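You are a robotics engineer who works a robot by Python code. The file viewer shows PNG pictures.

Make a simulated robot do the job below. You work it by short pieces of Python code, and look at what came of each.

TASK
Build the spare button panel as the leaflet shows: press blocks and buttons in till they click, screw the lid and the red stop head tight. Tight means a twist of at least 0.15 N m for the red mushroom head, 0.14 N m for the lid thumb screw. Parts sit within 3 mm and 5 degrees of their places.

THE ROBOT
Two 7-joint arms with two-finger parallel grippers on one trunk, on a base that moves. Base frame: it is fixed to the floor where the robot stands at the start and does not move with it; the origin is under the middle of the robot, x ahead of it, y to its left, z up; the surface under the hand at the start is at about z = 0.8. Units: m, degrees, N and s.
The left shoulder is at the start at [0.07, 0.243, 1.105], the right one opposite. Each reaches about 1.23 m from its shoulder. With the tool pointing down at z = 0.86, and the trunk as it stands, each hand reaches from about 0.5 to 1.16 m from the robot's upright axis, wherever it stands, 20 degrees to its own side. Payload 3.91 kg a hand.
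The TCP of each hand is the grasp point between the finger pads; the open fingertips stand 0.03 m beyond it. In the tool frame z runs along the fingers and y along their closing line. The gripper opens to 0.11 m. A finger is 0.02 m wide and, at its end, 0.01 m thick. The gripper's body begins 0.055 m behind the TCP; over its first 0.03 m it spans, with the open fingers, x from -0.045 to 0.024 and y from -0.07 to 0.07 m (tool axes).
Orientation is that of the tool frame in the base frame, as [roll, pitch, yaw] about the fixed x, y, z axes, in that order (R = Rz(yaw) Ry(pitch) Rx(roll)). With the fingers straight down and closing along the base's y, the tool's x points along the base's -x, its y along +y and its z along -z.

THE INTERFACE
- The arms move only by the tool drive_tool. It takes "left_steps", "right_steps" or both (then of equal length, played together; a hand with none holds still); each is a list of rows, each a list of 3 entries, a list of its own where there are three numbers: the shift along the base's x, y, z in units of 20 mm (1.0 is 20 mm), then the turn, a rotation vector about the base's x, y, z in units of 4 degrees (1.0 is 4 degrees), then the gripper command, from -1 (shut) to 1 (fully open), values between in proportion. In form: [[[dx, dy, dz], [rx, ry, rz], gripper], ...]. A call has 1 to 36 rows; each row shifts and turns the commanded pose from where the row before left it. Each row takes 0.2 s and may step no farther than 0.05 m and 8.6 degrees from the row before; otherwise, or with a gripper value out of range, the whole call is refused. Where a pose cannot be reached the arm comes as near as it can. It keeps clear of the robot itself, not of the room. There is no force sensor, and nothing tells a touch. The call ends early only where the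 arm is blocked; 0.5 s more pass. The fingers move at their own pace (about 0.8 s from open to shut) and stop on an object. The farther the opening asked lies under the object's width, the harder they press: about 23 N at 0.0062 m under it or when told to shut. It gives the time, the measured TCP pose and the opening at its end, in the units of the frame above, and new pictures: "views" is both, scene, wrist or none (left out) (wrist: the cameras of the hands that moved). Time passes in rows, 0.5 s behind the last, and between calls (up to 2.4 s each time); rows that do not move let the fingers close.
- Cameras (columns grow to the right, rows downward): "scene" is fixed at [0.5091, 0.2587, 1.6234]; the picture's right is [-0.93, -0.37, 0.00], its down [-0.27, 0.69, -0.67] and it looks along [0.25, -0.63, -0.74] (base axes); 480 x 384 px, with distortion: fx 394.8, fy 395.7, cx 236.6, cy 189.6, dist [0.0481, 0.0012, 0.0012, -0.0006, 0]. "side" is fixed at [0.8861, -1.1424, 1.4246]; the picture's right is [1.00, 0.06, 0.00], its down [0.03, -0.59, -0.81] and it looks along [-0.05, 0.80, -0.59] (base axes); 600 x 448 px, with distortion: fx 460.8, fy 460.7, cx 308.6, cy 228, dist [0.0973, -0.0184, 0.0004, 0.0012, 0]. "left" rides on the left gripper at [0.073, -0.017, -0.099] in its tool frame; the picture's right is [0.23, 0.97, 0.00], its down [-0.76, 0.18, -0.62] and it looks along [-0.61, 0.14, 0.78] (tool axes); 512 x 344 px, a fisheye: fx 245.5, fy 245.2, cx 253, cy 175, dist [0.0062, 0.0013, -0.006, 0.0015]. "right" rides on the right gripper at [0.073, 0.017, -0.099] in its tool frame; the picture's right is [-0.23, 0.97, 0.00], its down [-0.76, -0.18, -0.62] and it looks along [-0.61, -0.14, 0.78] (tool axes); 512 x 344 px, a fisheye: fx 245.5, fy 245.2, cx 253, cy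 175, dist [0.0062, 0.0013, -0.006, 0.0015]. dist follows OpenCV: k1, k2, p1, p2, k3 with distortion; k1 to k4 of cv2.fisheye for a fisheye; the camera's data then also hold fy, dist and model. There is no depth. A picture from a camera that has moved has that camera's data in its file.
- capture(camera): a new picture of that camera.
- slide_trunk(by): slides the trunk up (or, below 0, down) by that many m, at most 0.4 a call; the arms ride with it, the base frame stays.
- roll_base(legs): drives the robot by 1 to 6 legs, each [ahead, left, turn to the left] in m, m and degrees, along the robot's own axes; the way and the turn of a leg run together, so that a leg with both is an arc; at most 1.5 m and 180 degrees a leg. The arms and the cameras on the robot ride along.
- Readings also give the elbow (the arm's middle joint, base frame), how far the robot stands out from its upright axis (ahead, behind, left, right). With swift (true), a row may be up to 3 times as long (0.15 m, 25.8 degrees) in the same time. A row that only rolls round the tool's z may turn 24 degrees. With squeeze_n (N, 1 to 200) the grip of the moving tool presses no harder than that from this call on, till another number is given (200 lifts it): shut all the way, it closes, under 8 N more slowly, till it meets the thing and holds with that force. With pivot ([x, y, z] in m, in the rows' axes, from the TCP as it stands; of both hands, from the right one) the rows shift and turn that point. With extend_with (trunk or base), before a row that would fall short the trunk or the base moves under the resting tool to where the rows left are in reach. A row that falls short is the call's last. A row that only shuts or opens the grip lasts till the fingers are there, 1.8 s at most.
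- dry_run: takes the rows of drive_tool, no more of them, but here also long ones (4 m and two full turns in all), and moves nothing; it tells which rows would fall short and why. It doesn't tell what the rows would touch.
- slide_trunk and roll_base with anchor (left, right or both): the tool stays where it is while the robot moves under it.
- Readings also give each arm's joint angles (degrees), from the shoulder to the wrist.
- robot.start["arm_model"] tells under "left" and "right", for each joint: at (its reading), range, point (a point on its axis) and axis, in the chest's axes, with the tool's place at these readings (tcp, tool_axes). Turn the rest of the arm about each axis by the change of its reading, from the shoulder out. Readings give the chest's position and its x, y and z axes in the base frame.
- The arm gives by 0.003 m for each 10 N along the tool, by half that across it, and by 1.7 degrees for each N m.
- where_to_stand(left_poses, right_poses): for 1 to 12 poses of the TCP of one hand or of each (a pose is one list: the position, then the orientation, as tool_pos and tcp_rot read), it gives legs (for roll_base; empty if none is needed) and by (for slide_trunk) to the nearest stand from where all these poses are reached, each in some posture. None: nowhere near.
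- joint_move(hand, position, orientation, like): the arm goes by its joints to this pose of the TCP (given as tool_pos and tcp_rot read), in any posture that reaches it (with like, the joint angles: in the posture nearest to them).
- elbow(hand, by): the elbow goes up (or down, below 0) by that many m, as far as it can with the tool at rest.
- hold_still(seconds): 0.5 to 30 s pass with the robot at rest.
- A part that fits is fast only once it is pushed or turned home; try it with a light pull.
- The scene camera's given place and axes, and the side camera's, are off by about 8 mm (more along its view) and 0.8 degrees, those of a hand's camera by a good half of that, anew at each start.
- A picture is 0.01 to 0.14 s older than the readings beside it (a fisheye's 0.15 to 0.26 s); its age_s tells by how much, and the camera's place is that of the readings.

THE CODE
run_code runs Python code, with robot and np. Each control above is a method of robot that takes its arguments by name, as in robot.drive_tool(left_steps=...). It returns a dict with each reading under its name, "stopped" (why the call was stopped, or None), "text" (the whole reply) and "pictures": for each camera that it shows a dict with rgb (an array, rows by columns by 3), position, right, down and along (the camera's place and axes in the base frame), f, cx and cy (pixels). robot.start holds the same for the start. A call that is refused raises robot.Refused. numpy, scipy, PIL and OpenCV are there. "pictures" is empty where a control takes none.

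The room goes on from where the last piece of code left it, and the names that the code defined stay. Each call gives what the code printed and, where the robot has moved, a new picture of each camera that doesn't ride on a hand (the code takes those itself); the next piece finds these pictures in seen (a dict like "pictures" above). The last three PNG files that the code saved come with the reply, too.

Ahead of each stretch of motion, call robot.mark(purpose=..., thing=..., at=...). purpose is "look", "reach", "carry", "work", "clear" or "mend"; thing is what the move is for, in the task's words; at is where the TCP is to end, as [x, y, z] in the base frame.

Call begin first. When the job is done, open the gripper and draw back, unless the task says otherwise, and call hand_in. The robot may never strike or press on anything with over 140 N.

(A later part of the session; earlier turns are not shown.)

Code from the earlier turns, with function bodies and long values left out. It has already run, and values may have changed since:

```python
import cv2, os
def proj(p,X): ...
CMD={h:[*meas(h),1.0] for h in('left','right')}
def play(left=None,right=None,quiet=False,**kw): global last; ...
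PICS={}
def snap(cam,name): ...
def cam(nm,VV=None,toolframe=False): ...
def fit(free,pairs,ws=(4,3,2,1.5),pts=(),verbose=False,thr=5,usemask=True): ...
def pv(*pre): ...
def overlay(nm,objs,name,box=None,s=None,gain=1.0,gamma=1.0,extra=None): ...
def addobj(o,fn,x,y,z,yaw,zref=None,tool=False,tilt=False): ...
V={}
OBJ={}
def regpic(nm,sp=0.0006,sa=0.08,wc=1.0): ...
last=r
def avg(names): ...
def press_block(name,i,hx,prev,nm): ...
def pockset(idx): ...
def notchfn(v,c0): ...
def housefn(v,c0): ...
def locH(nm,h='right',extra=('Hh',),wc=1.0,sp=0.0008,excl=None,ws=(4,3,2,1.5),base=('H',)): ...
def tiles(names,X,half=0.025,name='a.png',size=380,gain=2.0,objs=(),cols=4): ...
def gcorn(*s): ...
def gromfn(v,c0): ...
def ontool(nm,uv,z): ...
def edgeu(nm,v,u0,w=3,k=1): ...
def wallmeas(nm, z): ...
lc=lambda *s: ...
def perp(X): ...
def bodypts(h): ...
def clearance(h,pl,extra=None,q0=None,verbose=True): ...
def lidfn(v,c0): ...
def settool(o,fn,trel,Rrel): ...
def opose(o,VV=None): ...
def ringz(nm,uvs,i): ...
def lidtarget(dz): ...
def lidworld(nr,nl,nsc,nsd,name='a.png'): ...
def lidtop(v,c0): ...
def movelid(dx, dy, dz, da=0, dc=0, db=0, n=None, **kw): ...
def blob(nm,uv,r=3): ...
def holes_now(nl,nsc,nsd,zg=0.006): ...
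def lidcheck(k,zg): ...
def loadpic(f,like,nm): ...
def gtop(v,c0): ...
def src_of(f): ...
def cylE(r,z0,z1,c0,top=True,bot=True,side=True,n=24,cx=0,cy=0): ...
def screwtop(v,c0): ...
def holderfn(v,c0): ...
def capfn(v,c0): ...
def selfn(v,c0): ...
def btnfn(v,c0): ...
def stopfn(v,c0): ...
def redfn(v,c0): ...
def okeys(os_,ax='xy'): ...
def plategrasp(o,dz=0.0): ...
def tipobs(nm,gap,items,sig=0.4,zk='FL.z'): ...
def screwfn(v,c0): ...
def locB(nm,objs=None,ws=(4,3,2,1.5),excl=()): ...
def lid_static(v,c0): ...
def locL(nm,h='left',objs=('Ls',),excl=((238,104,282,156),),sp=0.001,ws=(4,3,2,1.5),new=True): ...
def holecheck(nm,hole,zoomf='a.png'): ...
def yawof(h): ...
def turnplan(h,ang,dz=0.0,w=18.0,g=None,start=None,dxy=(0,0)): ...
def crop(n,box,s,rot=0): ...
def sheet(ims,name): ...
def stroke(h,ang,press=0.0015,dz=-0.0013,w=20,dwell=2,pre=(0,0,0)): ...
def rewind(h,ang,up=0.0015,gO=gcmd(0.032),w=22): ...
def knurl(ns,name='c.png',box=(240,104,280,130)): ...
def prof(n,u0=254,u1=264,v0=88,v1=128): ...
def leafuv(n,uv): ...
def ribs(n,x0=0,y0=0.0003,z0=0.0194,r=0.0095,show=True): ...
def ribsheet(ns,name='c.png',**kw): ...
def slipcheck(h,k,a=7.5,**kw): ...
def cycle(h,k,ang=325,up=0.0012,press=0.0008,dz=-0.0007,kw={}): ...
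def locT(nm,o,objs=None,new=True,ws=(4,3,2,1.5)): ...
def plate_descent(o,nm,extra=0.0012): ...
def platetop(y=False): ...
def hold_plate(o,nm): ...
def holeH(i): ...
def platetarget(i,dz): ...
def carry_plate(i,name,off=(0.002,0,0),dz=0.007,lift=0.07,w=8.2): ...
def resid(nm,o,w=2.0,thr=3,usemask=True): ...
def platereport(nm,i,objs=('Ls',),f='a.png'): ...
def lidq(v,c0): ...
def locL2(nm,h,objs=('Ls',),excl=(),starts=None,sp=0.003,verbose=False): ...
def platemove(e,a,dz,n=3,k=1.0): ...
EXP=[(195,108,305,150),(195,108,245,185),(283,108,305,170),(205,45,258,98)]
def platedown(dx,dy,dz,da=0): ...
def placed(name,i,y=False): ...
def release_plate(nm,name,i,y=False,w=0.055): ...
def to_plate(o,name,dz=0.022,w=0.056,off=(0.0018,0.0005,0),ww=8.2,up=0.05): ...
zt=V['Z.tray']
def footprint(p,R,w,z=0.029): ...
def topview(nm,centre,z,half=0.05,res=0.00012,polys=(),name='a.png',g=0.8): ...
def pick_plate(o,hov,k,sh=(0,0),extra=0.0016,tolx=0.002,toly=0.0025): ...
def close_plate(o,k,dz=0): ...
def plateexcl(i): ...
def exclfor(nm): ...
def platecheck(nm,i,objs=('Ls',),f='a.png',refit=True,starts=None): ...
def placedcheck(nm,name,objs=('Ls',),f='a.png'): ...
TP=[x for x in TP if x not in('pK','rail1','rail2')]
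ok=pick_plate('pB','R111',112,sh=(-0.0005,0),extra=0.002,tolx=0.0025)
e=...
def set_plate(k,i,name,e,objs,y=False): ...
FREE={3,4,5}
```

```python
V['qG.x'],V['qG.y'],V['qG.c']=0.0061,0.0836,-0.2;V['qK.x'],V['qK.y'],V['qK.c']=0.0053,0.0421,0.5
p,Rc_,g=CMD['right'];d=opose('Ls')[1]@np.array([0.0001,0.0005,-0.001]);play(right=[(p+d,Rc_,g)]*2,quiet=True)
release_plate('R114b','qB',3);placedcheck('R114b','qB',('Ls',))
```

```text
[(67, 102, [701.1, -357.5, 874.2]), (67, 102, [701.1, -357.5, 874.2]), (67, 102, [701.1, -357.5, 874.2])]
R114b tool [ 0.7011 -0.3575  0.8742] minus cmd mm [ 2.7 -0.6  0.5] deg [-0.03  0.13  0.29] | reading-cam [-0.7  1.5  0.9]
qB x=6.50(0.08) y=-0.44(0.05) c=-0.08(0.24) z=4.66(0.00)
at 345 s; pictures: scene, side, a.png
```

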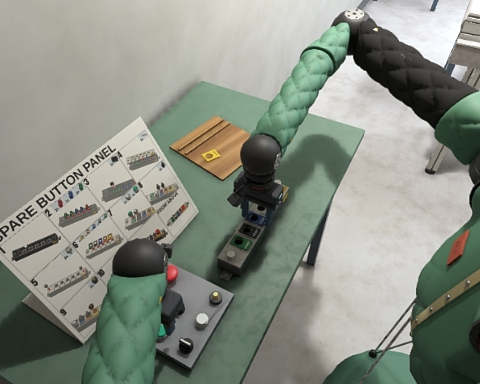

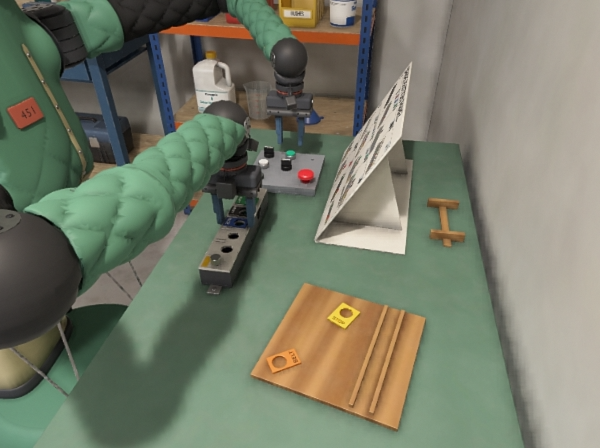

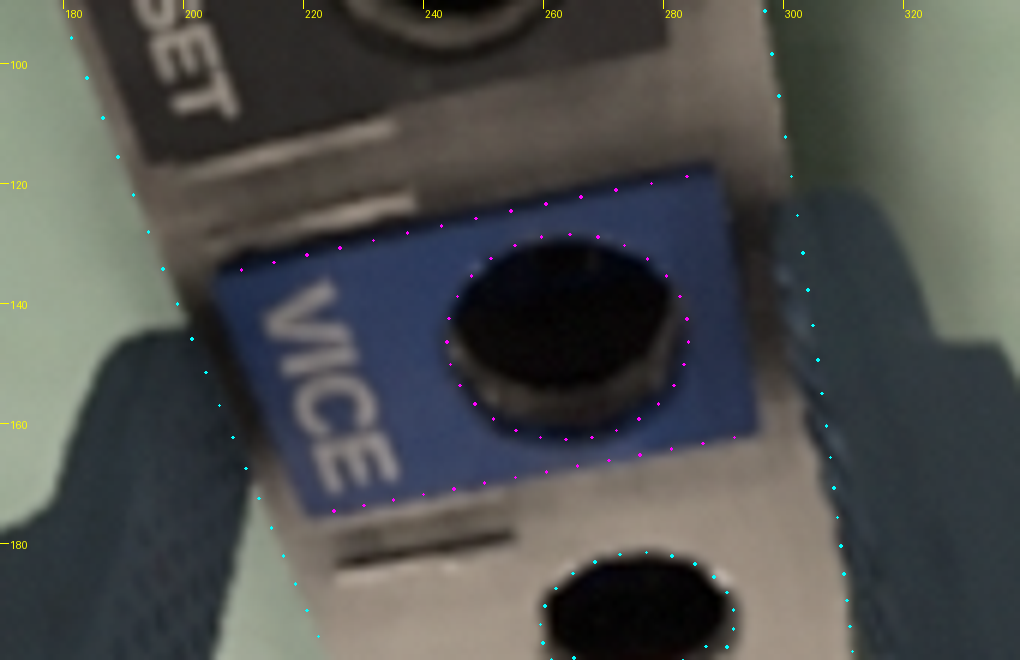

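```python
TP=[x for x in TP if x!='pB']
play(right=to_plate('pO','orange legend plate',off=(0.0025,0,0)))
t,R=locT('R115','pO');print('plate centre in tool',np.round((plategrasp('pO')[0]-t)@R*1e3,2))
overlay('R115',TP,'b.png',(60,0,460,240),3.6,gamma=0.8)
pg,Rg=plategrasp('pO');topview('R115',pg,zt+0.004,polys=footprint(pg,Rg,0.056),name='c.png',res=0.00016)
```

```text
25
min hand-leaflet 0.122 hand-wall 0.300 forearm axis-leaflet 0.275 lowest 0.831 elbow z 1.127 ikerr 0.0000 [  98.   69. -104.  112.  -90.   82.  105.]
t 351.1 stopped None
  right [ 0.8326 -0.6718  0.8601] gap 0.0549 err mm [ 3.1 -0.5 -1.1] deg [0.  0.1 0.2] q [  96.   69. -103.  111.  -91.   82.  105.] elb [0.4342, -0.9744, 1.119]
R115 tool [ 0.8338 -0.6733  0.8598] minus cmd mm [ 4.3 -2.  -1.4] deg [-0.05  0.08  0.07] | reading-cam [-1.2  1.5  0.3]
pO x=825.80(0.06) y=-674.56(0.07) c=-152.89(0.30)
plate centre in tool [-2.55  0.66 20.58]
at 351 s; pictures: scene, side, b.png, c.png
```

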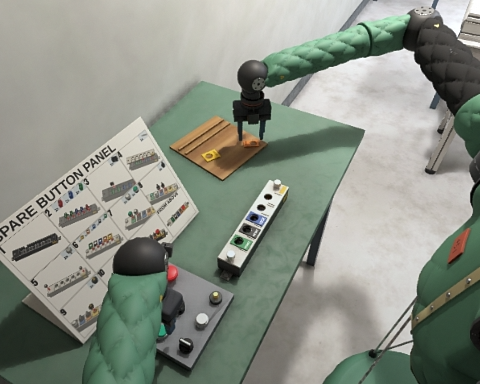

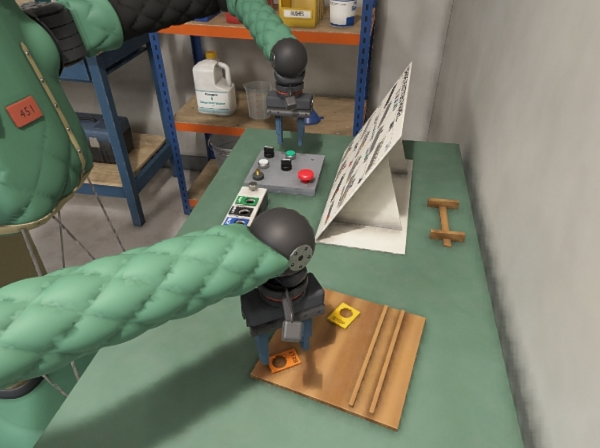

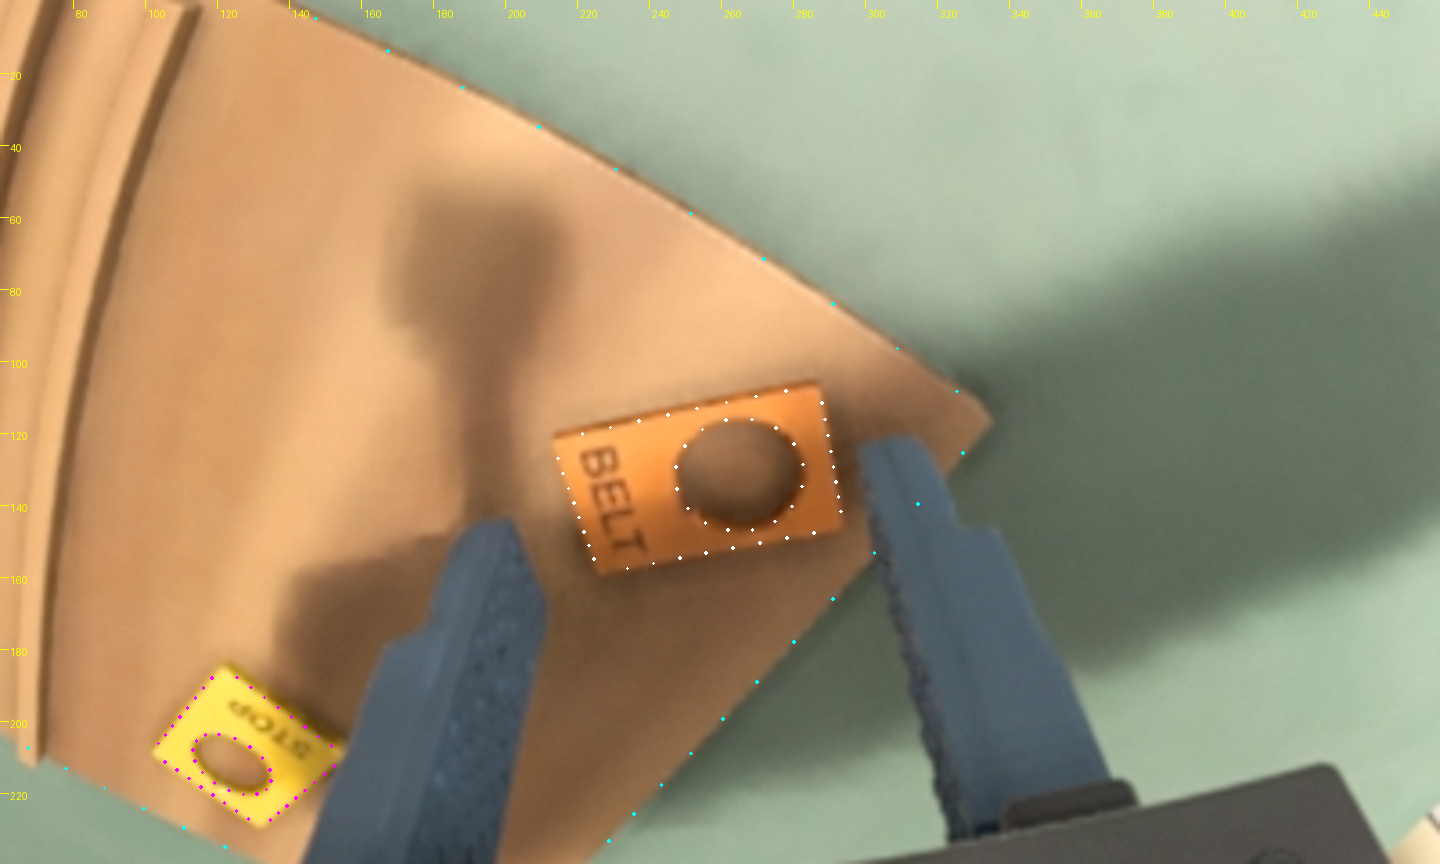

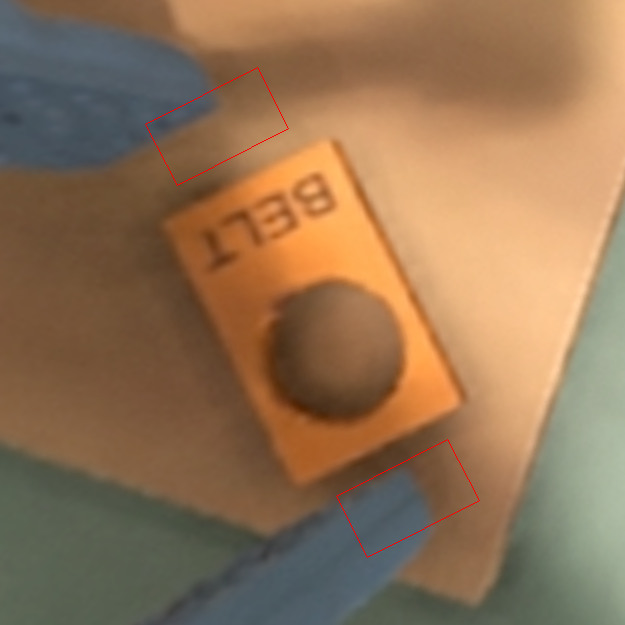

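```python
GAPK=[k for k in last if 'right' in k and ('gap' in k or 'open' in k)][0];print(GAPK)
ok=pick_plate('pO','R115',116,extra=0.0032,tolx=0.003);print(ok)
if ok and abs(last[GAPK]-0.0473)<0.0012:
    os.replace('a.png','b.png')
    pl=carry_plate(4,'orange legend plate',off=(0.0026,0.0002,0),dz=0.005);play(right=pl)
    e,a=platecheck('R117',4,objs=('Ls',))
```

```text
right_finger_gap
R116a tool [ 0.8315 -0.6695  0.8379] minus cmd mm [ 3.7 -0.1  0.5] deg [ 0.02 -0.04  0.15] | reading-cam [-0.2  1.1 -0.2]
pO x=825.84(0.06) y=-674.62(0.06) c=-152.93(0.28)
tip above tray -1.32 plate centre in tool [ 2.03  0.35 -1.32]
t 353.6 stopped None
  right [ 0.8315 -0.6683  0.8379] gap 0.0468 err mm [3.8 1.  0.5] deg [ 0.   0.1 -0.1] q [  94.   68. -103.  111.  -92.   80.  105.] elb [0.4331, -0.9725, 1.1201]
R116b tool [ 0.8321 -0.6696  0.8381] minus cmd mm [ 4.3 -0.3  0.7] deg [ 0.09 -0.01 -0.05] | reading-cam [-0.6  1.3 -0.2]
Ph x=2.11(0.05) y=6.81(0.08) c=0.00(0.23) z=24.56(0.00) a=0.00(0.00) b=0.00(0.00)
True
26
min hand-leaflet 0.133 hand-wall 0.300 forearm axis-leaflet 0.289 lowest 0.816 elbow z 1.122 ikerr 0.0000 [  95.   52. -100.  133.  -92.   83.   -3.]
t 359.5 stopped None
  right [ 0.6963 -0.4017  0.8782] gap 0.0468 err mm [ 3.1 -0.1  0. ] deg [-0.2  0.   0.1] q [  95.   52. -100.  132.  -93.   83.   -3.] elb [0.5662, -0.8835, 1.132]
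Ph x=1.83(0.05) y=6.81(0.08) c=-0.26(0.23) z=24.56(0.00) a=0.00(0.00) b=0.00(0.00)
[(58, 81, [695.7, -401.9, 876.3]), (58, 81, [695.7, -401.9, 876.3]), (58, 81, [695.7, -401.9, 876.3])]
R117 tool [ 0.6957 -0.4019  0.8763] minus cmd mm [ 2.6 -0.3 -1.9] deg [-0.16  0.05  0.06] | reading-cam [0.6 0.2 1.9]
plate minus place, mm [ 0.01 -0.8   3.15] deg [-0.09 -0.02 -0.21]
at 359 s; pictures: scene, side, b.png, a.png
```

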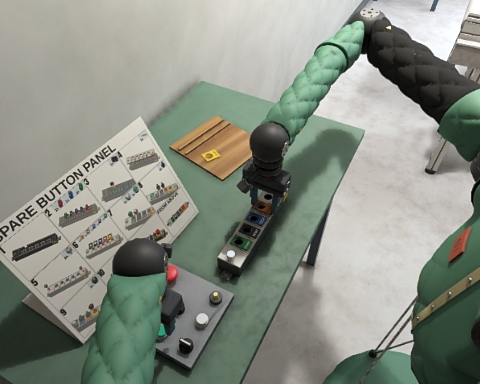

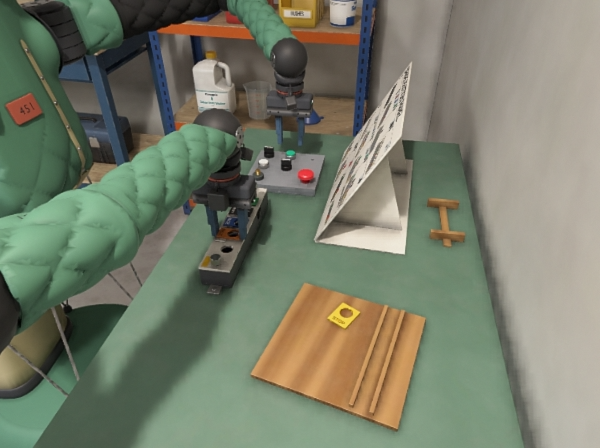

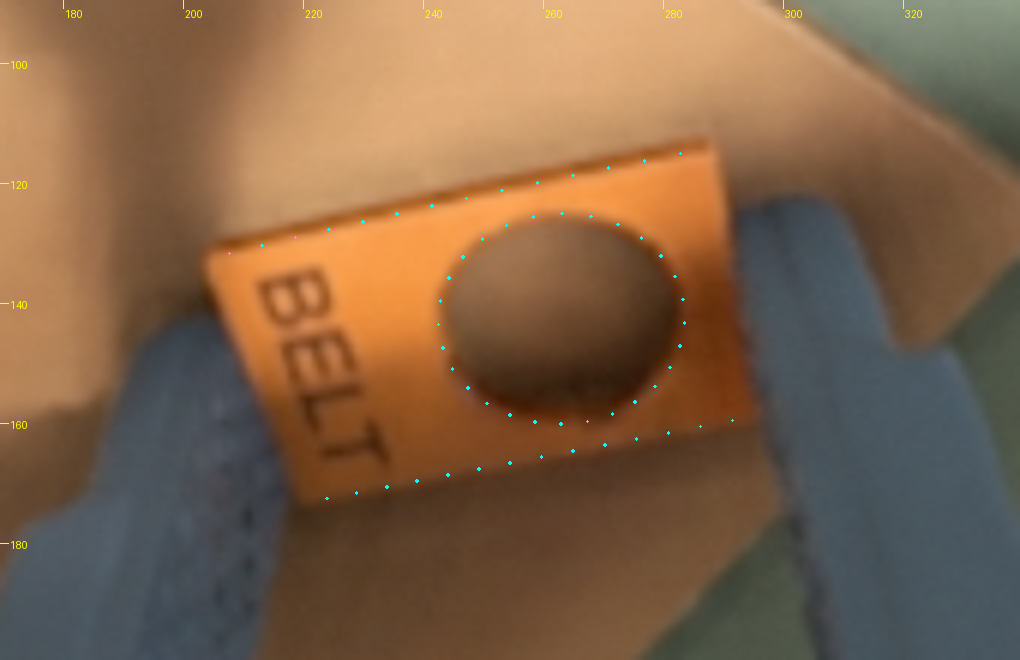

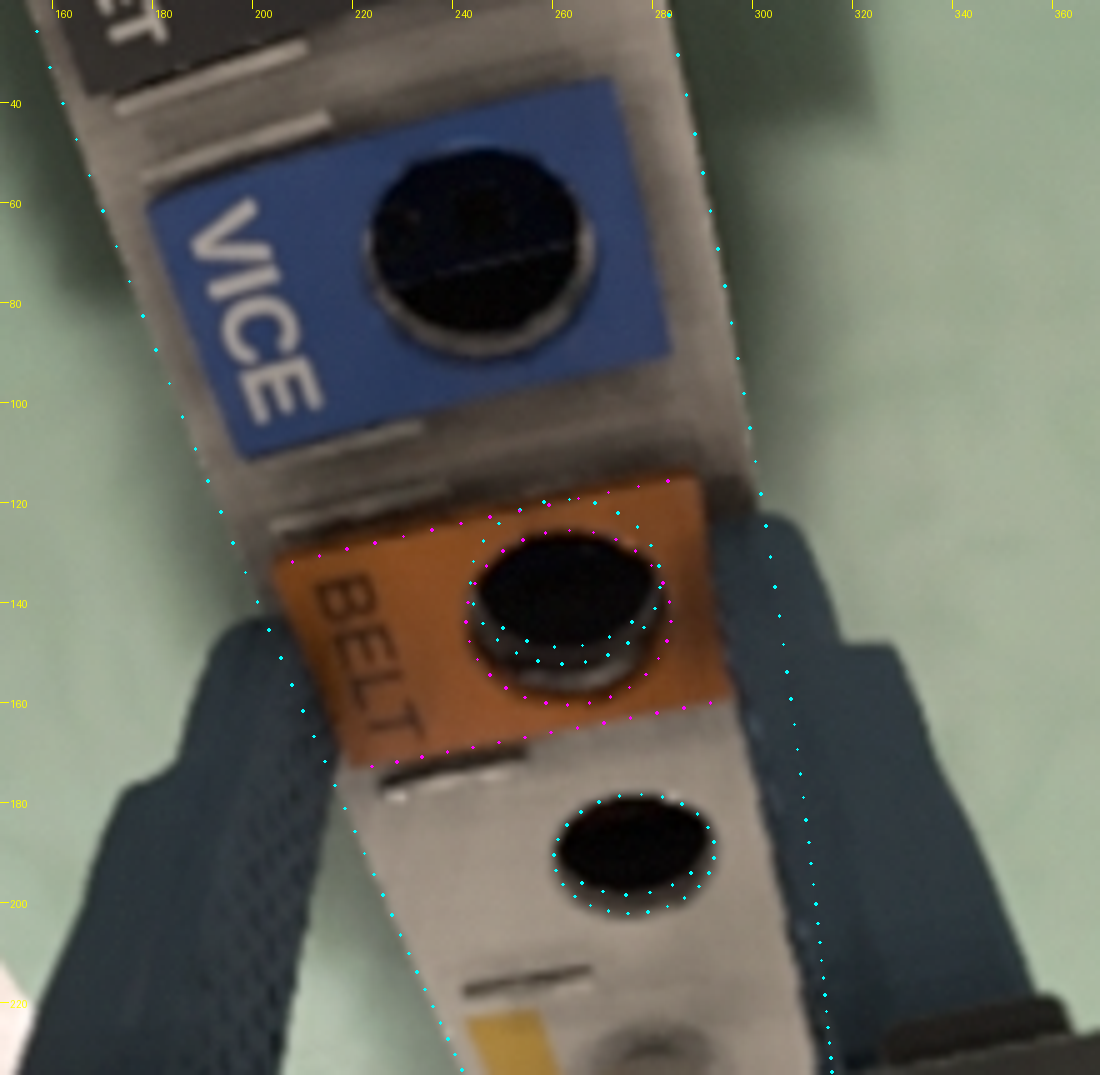

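```python
platedown(0,0.0008,-0.0042)
e,a=platecheck('R118a',4,objs=('Ls',),starts=[(0,0,0),(0,0.0015,0),(0,-0.0015,0)],f='b.png')
ey=e[1]-0.58*(e[2]-0.0009);print('y if down',ey)
if abs(e[0])<0.0007 and abs(e[1])<0.0007 and e[2]<0.0018:
    release_plate('R118b','qO',4);placedcheck('R118b','qO',('Ls',))
```

```text
t 360.7 stopped None
  right [ 0.6973 -0.4017  0.876 ] gap 0.0468 err mm [ 4.1 -0.9  2. ] deg [-0.2  0.   0.1] q [  95.   52. -100.  132.  -93.   83.   -3.] elb [0.5707, -0.8834, 1.1311]
Ph x=1.77(0.05) y=6.61(0.08) c=-0.50(0.23) z=24.56(0.00) a=0.00(0.00) b=0.00(0.00)
[(54, 80, [696.4, -402.2, 876.0]), (54, 80, [696.4, -402.2, 876.0]), (54, 80, [696.4, -402.2, 876.0])]
R118a tool [ 0.6964 -0.4022  0.876 ] minus cmd mm [ 3.2 -1.3  2.1] deg [-0.19  0.1   0.05] | reading-cam [ 0.9  0.5 -0. ]
plate minus place, mm [ 0.52 -1.05  2.85] deg [-0.13  0.03 -0.45]
y if down -0.0021757808748086357
at 361 s; pictures: scene, side, b.png
```

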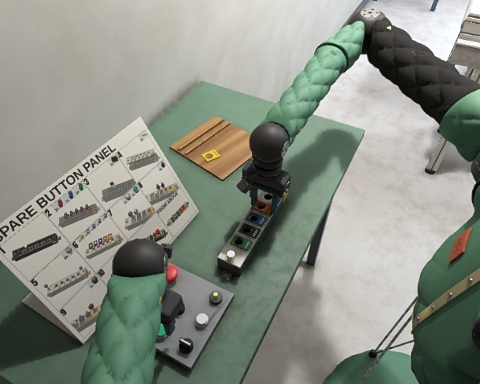

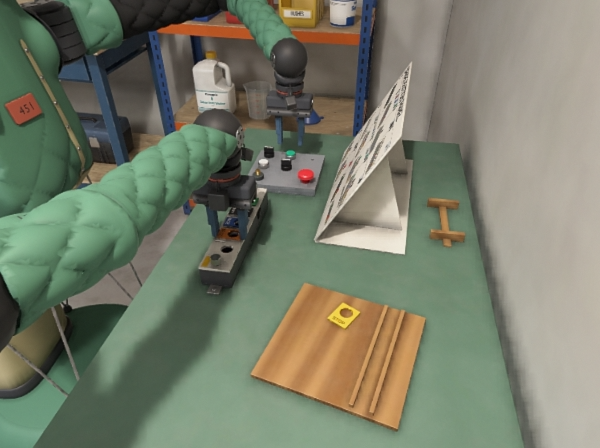

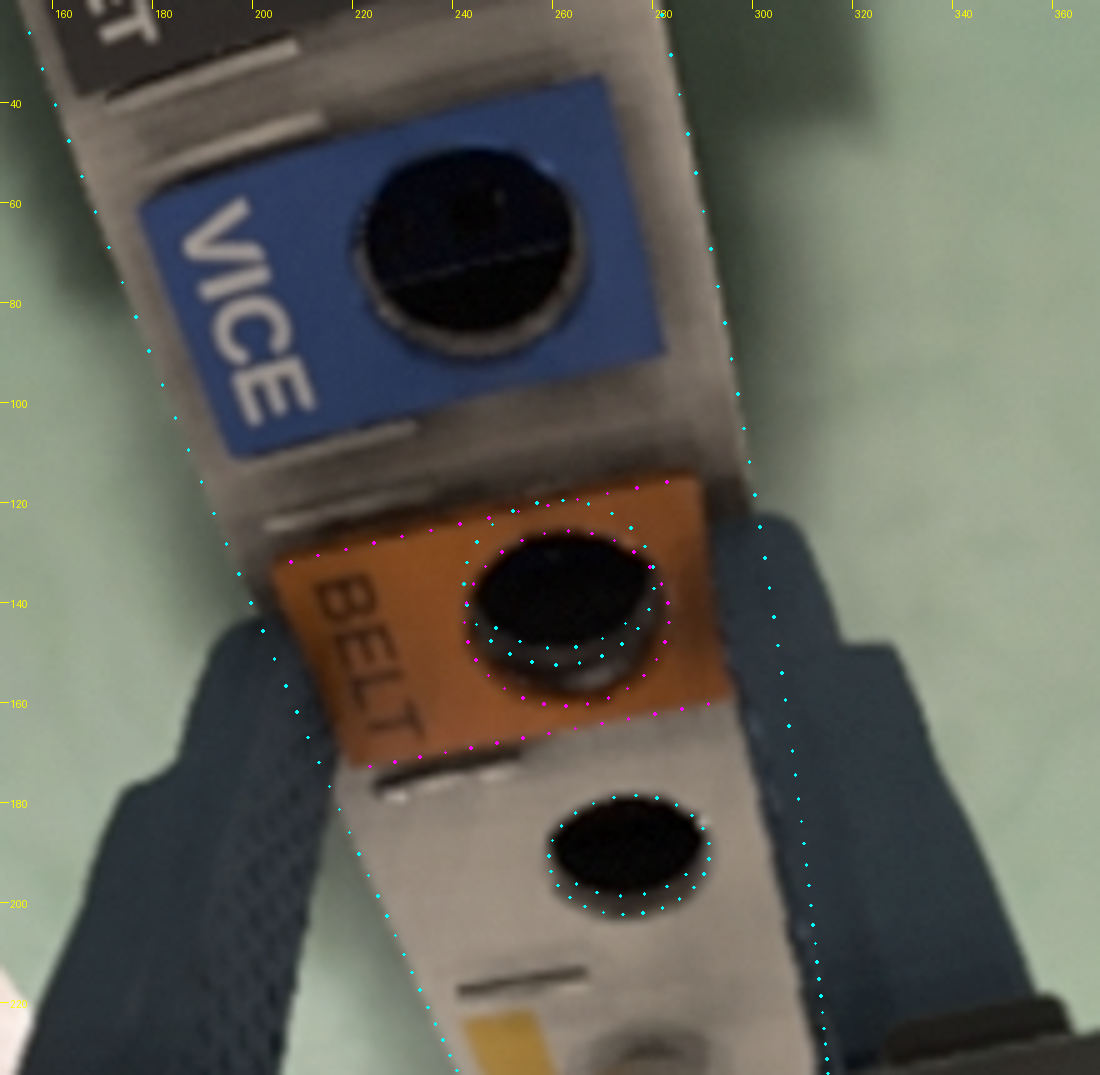

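```python
p,Rc_,g=CMD['right'];RS=opose('Ls')[1];d=RS@np.array([-0.0002,0.0011,0])
robot.mark(purpose='mend',thing='orange legend plate',at=[float(x) for x in p+d])
play(right=[(p+d*0.3+[0,0,0.0025],Rc_,g),(p+d+[0,0,0.003],Rc_,g),(p+d+[0,0,0.002],Rc_,g),(p+d+[0,0,0.0005],Rc_,g)]+[(p+d+[0,0,-0.0005],Rc_,g)]*3)
e,a=platecheck('R119a',4,objs=('Ls',),starts=[(0,0,0),(0,0.0015,0),(0,-0.0015,0)],f='b.png')
if abs(e[0])<0.0007 and abs(e[1])<0.0009 and e[2]<0.0018:
    release_plate('R119b','qO',4);placedcheck('R119b','qO',('Ls',))
```

```text
t 362.2 stopped None
  right [ 0.6965 -0.4009  0.8746] gap 0.0468 err mm [ 3.3 -1.2  1.1] deg [0.  0.  0.1] q [  95.   51. -101.  132.  -93.   83.   -3.] elb [0.5679, -0.8847, 1.1331]
Ph x=1.85(0.05) y=6.69(0.08) c=-0.44(0.23) z=24.56(0.00) a=0.00(0.00) b=0.00(0.00)
[(57, 78, [696.1, -401.8, 874.0]), (57, 78, [696.1, -401.8, 874.0]), (57, 78, [696.1, -401.8, 874.0])]
R119a tool [ 0.6961 -0.4018  0.874 ] minus cmd mm [ 3.  -2.1  0.6] deg [-0.01 -0.01  0.06] | reading-cam [0.4 0.9 0.6]
plate minus place, mm [ 0.32 -0.56  0.88] deg [ 0.07 -0.06 -0.39]
[(62, 84, [696.6, -401.6, 874.1]), (62, 84, [696.5, -401.6, 874.0]), (43, 87, [696.7, -400.4, 875.7])]
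R119b tool [ 0.6966 -0.4016  0.8741] minus cmd mm [ 3.4 -1.9  0.1] deg [-0.08 -0.01  0.11] | reading-cam [0.2 0.7 0.3]
qO x=6.34(0.08) y=-42.55(0.05) c=-0.33(0.24) z=4.66(0.00)
at 363 s; pictures: scene, side, b.png, a.png
```

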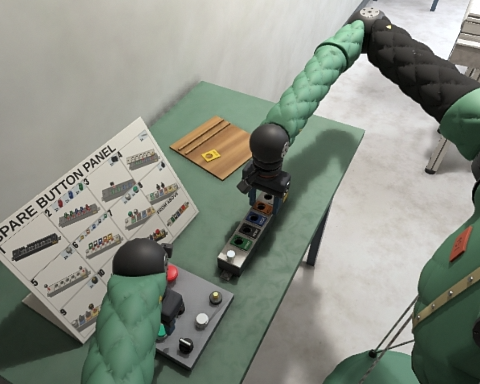

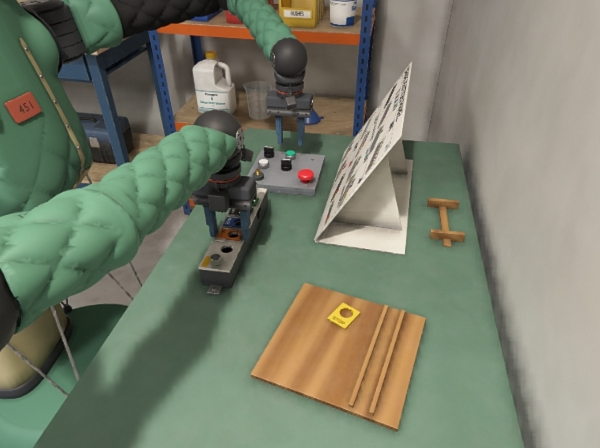

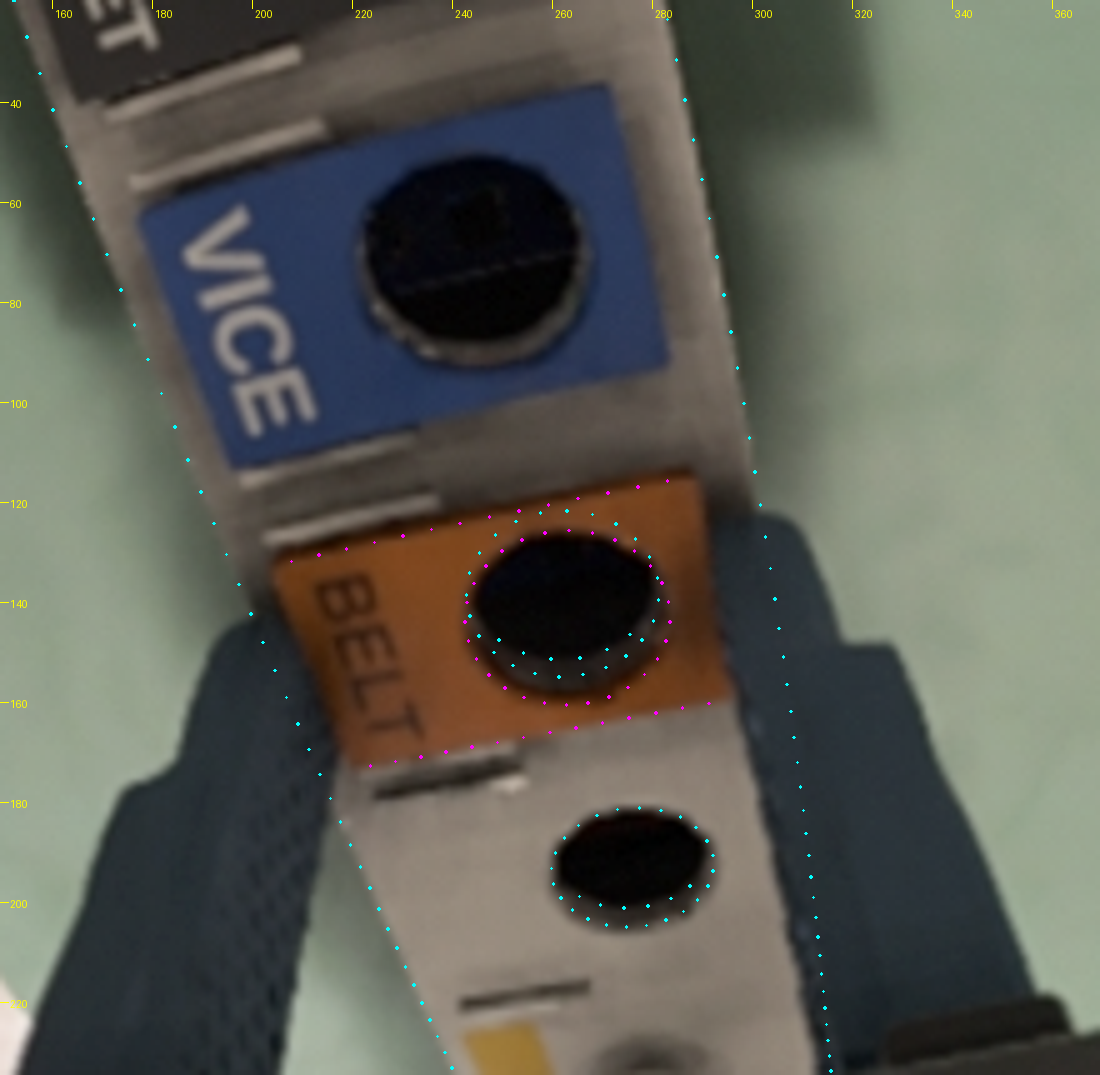

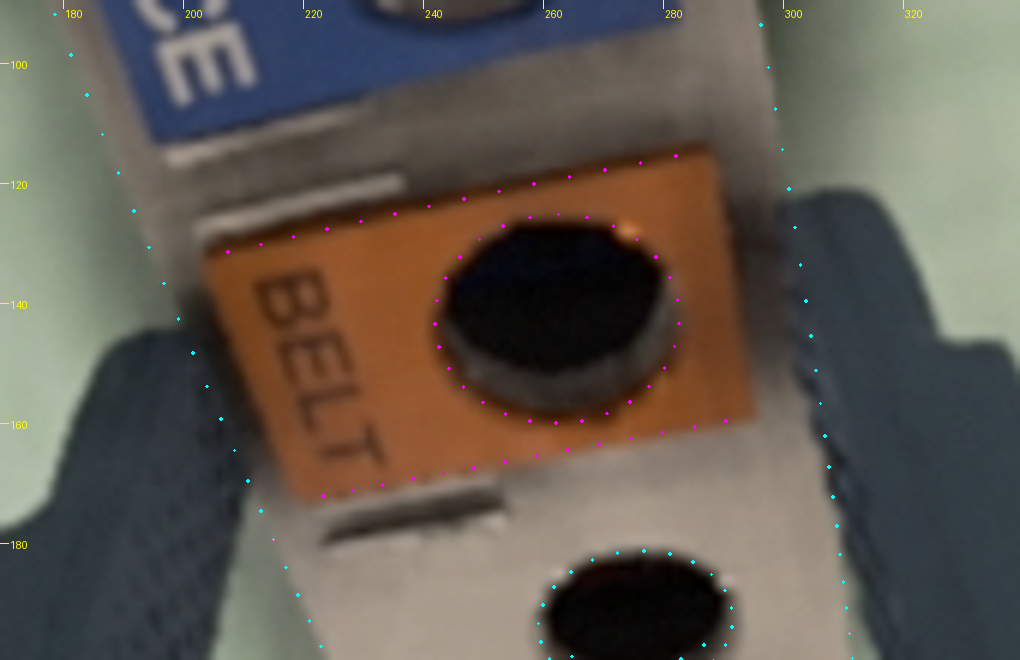

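```python
TP=[x for x in TP if x!='pO']
play(right=to_plate('pY','yellow legend plate',off=(0.003,-0.0005,0)))
t,R=locT('R120','pY');print('plate centre in tool',np.round((plategrasp('pY')[0]-t)@R*1e3,2))
overlay('R120',TP,'b.png',(60,0,460,240),3.0,gamma=0.8)
```

```text
16
min hand-leaflet 0.100 hand-wall 0.212 forearm axis-leaflet 0.204 lowest 0.831 elbow z 1.128 ikerr 0.0000 [  93.   55. -100.  101.  -90.   82.  -99.]
t 367.5 stopped None
  right [ 0.9271 -0.5713  0.8588] gap 0.0559 err mm [ 2.4 -0.9 -2.4] deg [0.1 0.1 0.1] q [  93.   54. -100.  101.  -90.   82.  -99.] elb [0.5458, -0.9, 1.1246]
R120 tool [ 0.927  -0.5713  0.8591] minus cmd mm [ 2.3 -1.  -2.1] deg [-0.04  0.1  -0.  ] | reading-cam [ 0.1  0.  -0.3]
pY x=931.71(0.06) y=-565.12(0.06) c=55.15(0.26)
plate centre in tool [-0.33  0.82 19.9 ]
at 367 s; pictures: scene, side, b.png
```

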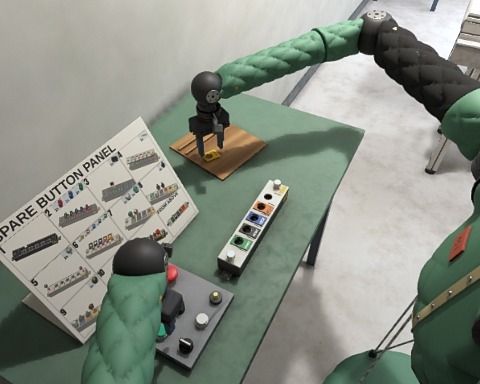

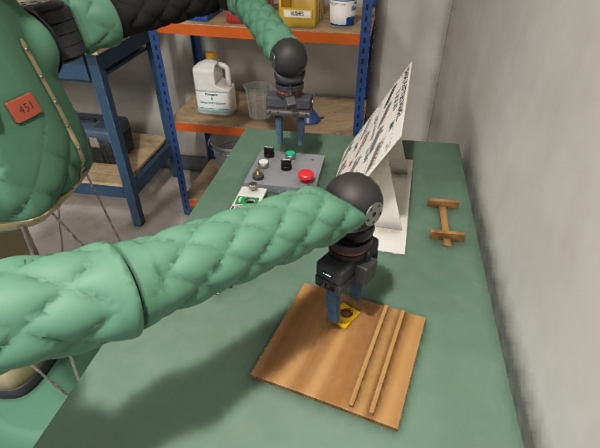

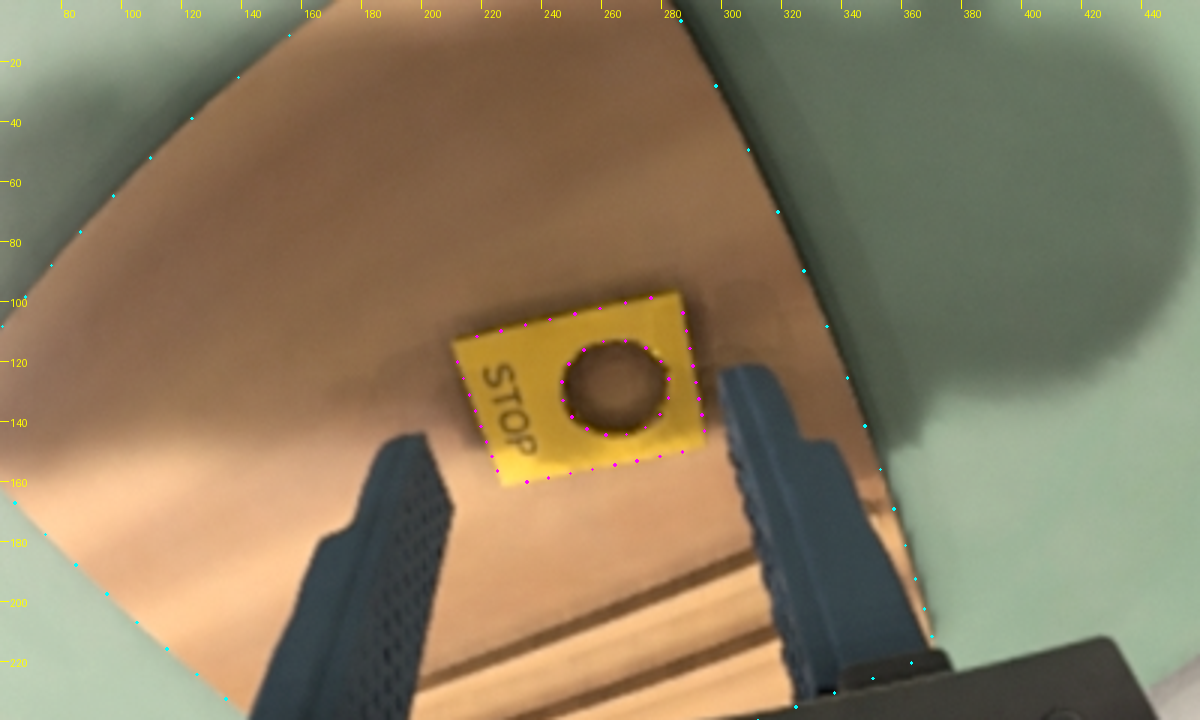

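```python
ok=pick_plate('pY','R120',121,extra=0.0027,tolx=0.003);print(ok)
def exclfor(nm):
    regpic(nm);c=cam(nm,toolframe=True);tl,Rl=opose('Ph');w=0.019 if 5 in FREE and 4 not in FREE or not FREE else 0.015
    U=proj(c,tl+np.array([[x,y,z] for x in(-0.031,0.017) for y in(-w,w) for z in(0,-0.004)])@Rl.T)
    return [(int(U[:,0].min())-3,int(U[:,1].min())-3,int(U[:,0].max())+3,int(U[:,1].max())+3)]
def headfn(v,c0): return cylE(v['Sc.r'],v['Sc.z0'],v['Sc.h'],c0)
for o,s in(('hdL',1),('hdR',-1)): addobj(o,headfn,0,s*V['Lq.sy'],0,0);OBJ[o]['parent']='Ls'
if ok and abs(last[GAPK]-0.0473)<0.0012:
    os.replace('a.png','b.png')
    pl=carry_plate(5,'yellow legend plate',off=(0.0028,-0.0008,-0.002),dz=0.005);play(right=pl)
    e,a=platecheck('R122',5,objs=('Ls','qB','qO','hdR'))
```

```text
R121a tool [ 0.928  -0.5705  0.8385] minus cmd mm [ 2.6 -0.6 -0.1] deg [ 0.07 -0.01 -0.18] | reading-cam [ 0.8 -0.2  0.2]
pY x=931.72(0.07) y=-565.13(0.07) c=55.17(0.27)
tip above tray -0.68 plate centre in tool [ 0.03 -0.45 -0.68]
t 369.9 stopped None
  right [ 0.9287 -0.5709  0.8391] gap 0.0469 err mm [ 3.3 -1.   0.5] deg [ 0.1  0.2 -0.2] q [  92.   54. -100.  101.  -91.   81.  -99.] elb [0.5531, -0.897, 1.112]
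R121b tool [ 0.9282 -0.571   0.8385] minus cmd mm [ 2.8 -1.1 -0.1] deg [ 0.09  0.12 -0.15] | reading-cam [0.5 0.1 0.6]
Ph x=0.29(0.05) y=6.85(0.08) c=0.00(0.23) z=24.91(0.00) a=0.00(0.00) b=0.00(0.00)
True
17
min hand-leaflet 0.115 hand-wall 0.212 forearm axis-leaflet 0.201 lowest 0.817 elbow z 1.116 ikerr 0.0000 [  96.   57. -100.  134.  -91.   84.   -7.]
t 373.4 stopped None
  right [ 0.6916 -0.4439  0.8793] gap 0.0469 err mm [ 3.3 -1.2 -1.2] deg [-0.2  0.1  0.1] q [  96.   57. -101.  134.  -92.   84.   -8.] elb [0.529, -0.9178, 1.133]
Ph x=0.11(0.05) y=6.70(0.09) c=-0.44(0.26) z=24.91(0.00) a=0.00(0.00) b=0.00(0.00)
[(97, 162, [691.7, -443.4, 878.2]), (96, 161, [691.7, -443.3, 878.2]), (58, 147, [691.5, -443.1, 882.8])]
R122 tool [ 0.6917 -0.4434  0.8782] minus cmd mm [ 3.4 -0.7 -2.3] deg [-0.2   0.17  0.19] | reading-cam [-0.1 -0.5  1.1]
plate minus place, mm [ 0.39 -0.12  4.64] deg [-0.37  0.16 -0.25]
at 373 s; pictures: scene, side, b.png, a.png
```

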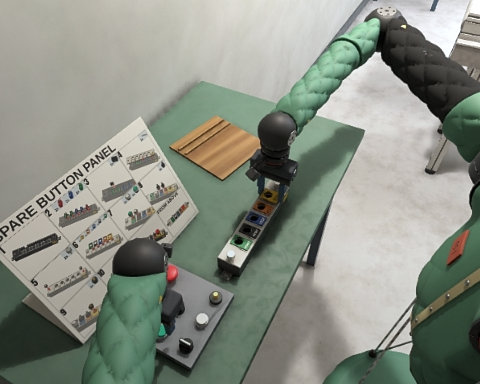

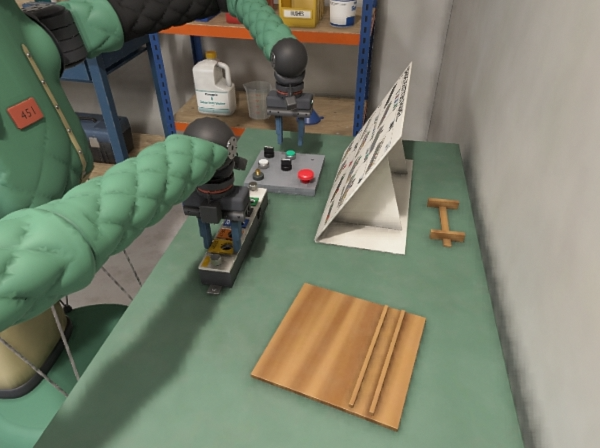

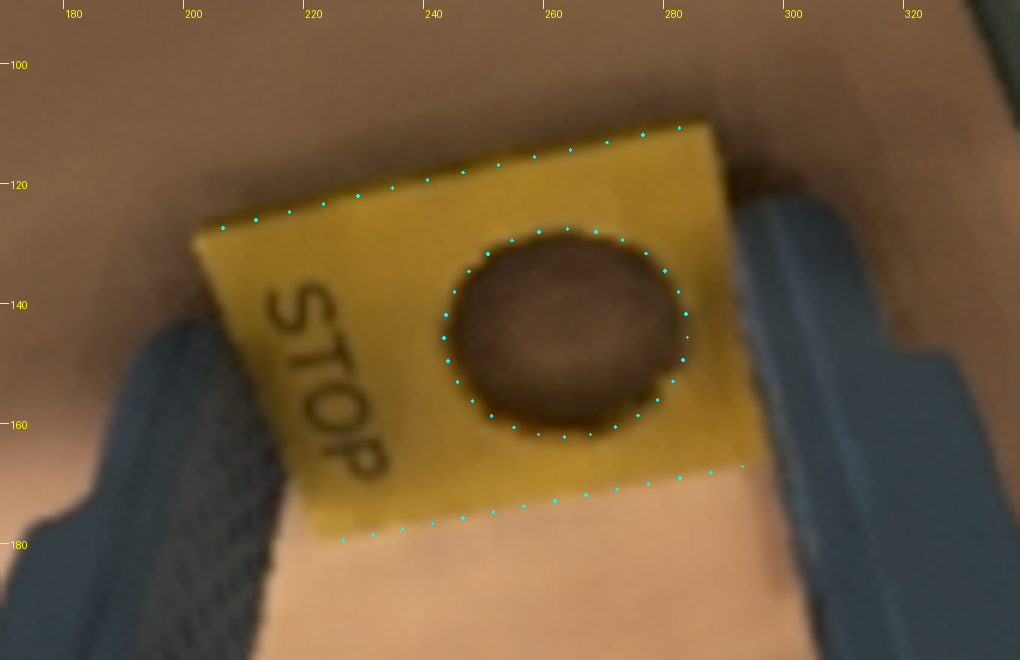

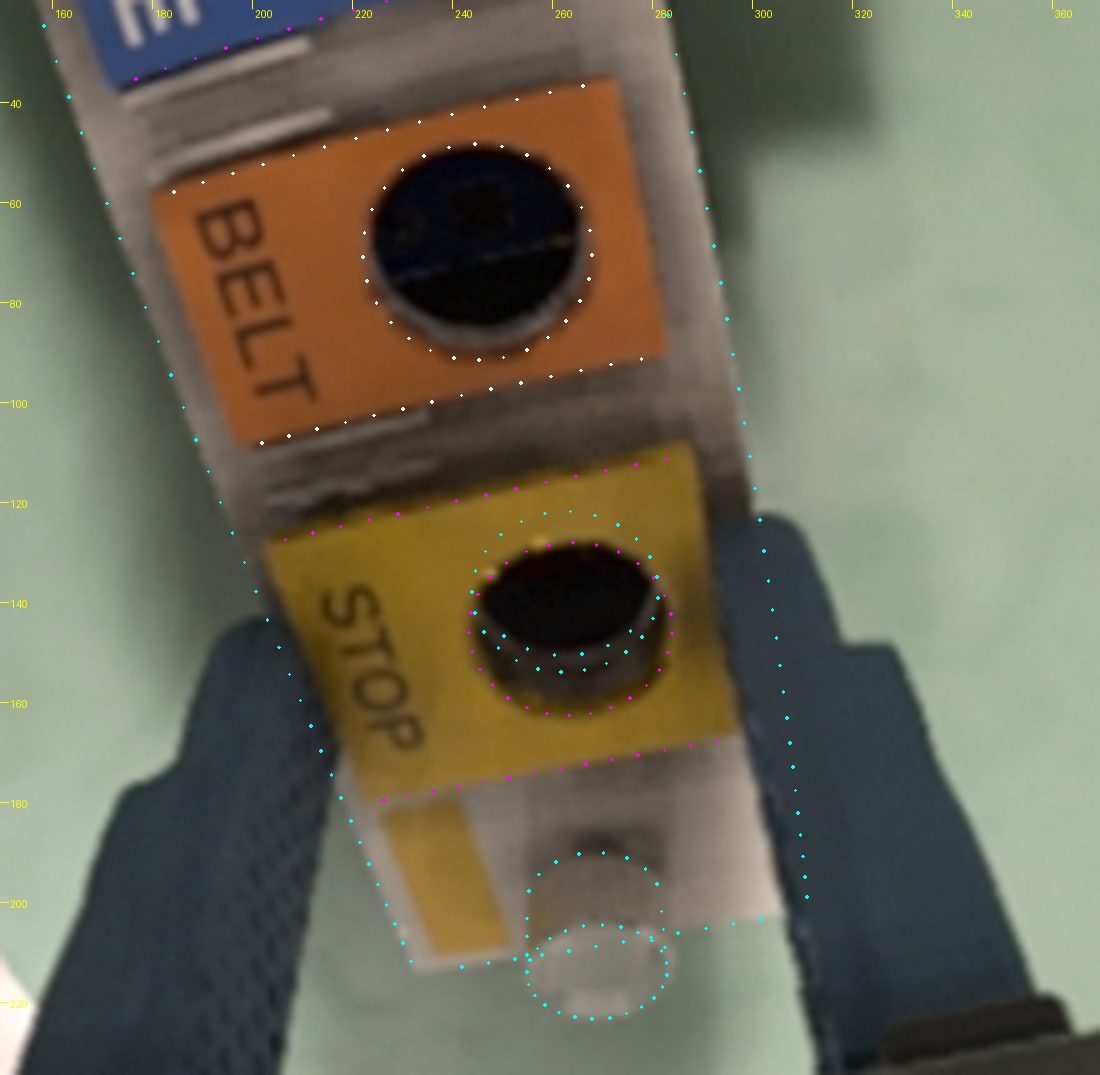

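```python
platedown(-0.0001,0.0003,-0.0054)
e,a=platecheck('R123a',5,objs=('Ls','qB','qO','hdR'),starts=[(0,0,0),(0,0.0015,0),(0,-0.0015,0)],f='b.png')
if abs(e[0])<0.0007 and abs(e[1])<0.0008 and e[2]<0.0018:
    release_plate('R123b','qY',5,True);placedcheck('R123b','qY',('Ls','qB','qO','hdR'))
```

```text
t 374.7 stopped None
  right [ 0.6913 -0.4443  0.8751] gap 0.0469 err mm [ 3.1 -1.9 -0. ] deg [-0.1  0.1  0.1] q [  96.   57. -101.  134.  -92.   84.   -7.] elb [0.5319, -0.9151, 1.1307]
Ph x=0.15(0.05) y=6.59(0.08) c=-0.25(0.23) z=24.91(0.00) a=0.00(0.00) b=0.00(0.00)
[(91, 161, [691.2, -443.2, 874.3]), (91, 161, [691.2, -443.2, 874.2]), (59, 154, [691.1, -444.3, 873.9])]
R123a tool [ 0.6912 -0.4432  0.8743] minus cmd mm [ 2.9 -0.8 -0.9] deg [-0.06  0.08  0.14] | reading-cam [ 0.1 -1.1  0.8]
plate minus place, mm [-0.26  0.07  0.73] deg [-0.22  0.09 -0.11]
[(96, 163, [691.3, -443.8, 874.0]), (95, 162, [691.3, -443.8, 874.0]), (65, 164, [691.3, -444.8, 873.9])]
R123b tool [ 0.6913 -0.4438  0.874 ] minus cmd mm [ 3.1 -1.4 -1.6] deg [-0.07  0.14  0.17] | reading-cam [ 0.1 -1.   0.9]
qY x=6.01(0.08) y=-86.01(0.05) c=0.14(0.23) z=4.66(0.00)
at 376 s; pictures: scene, side, b.png, a.png
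```

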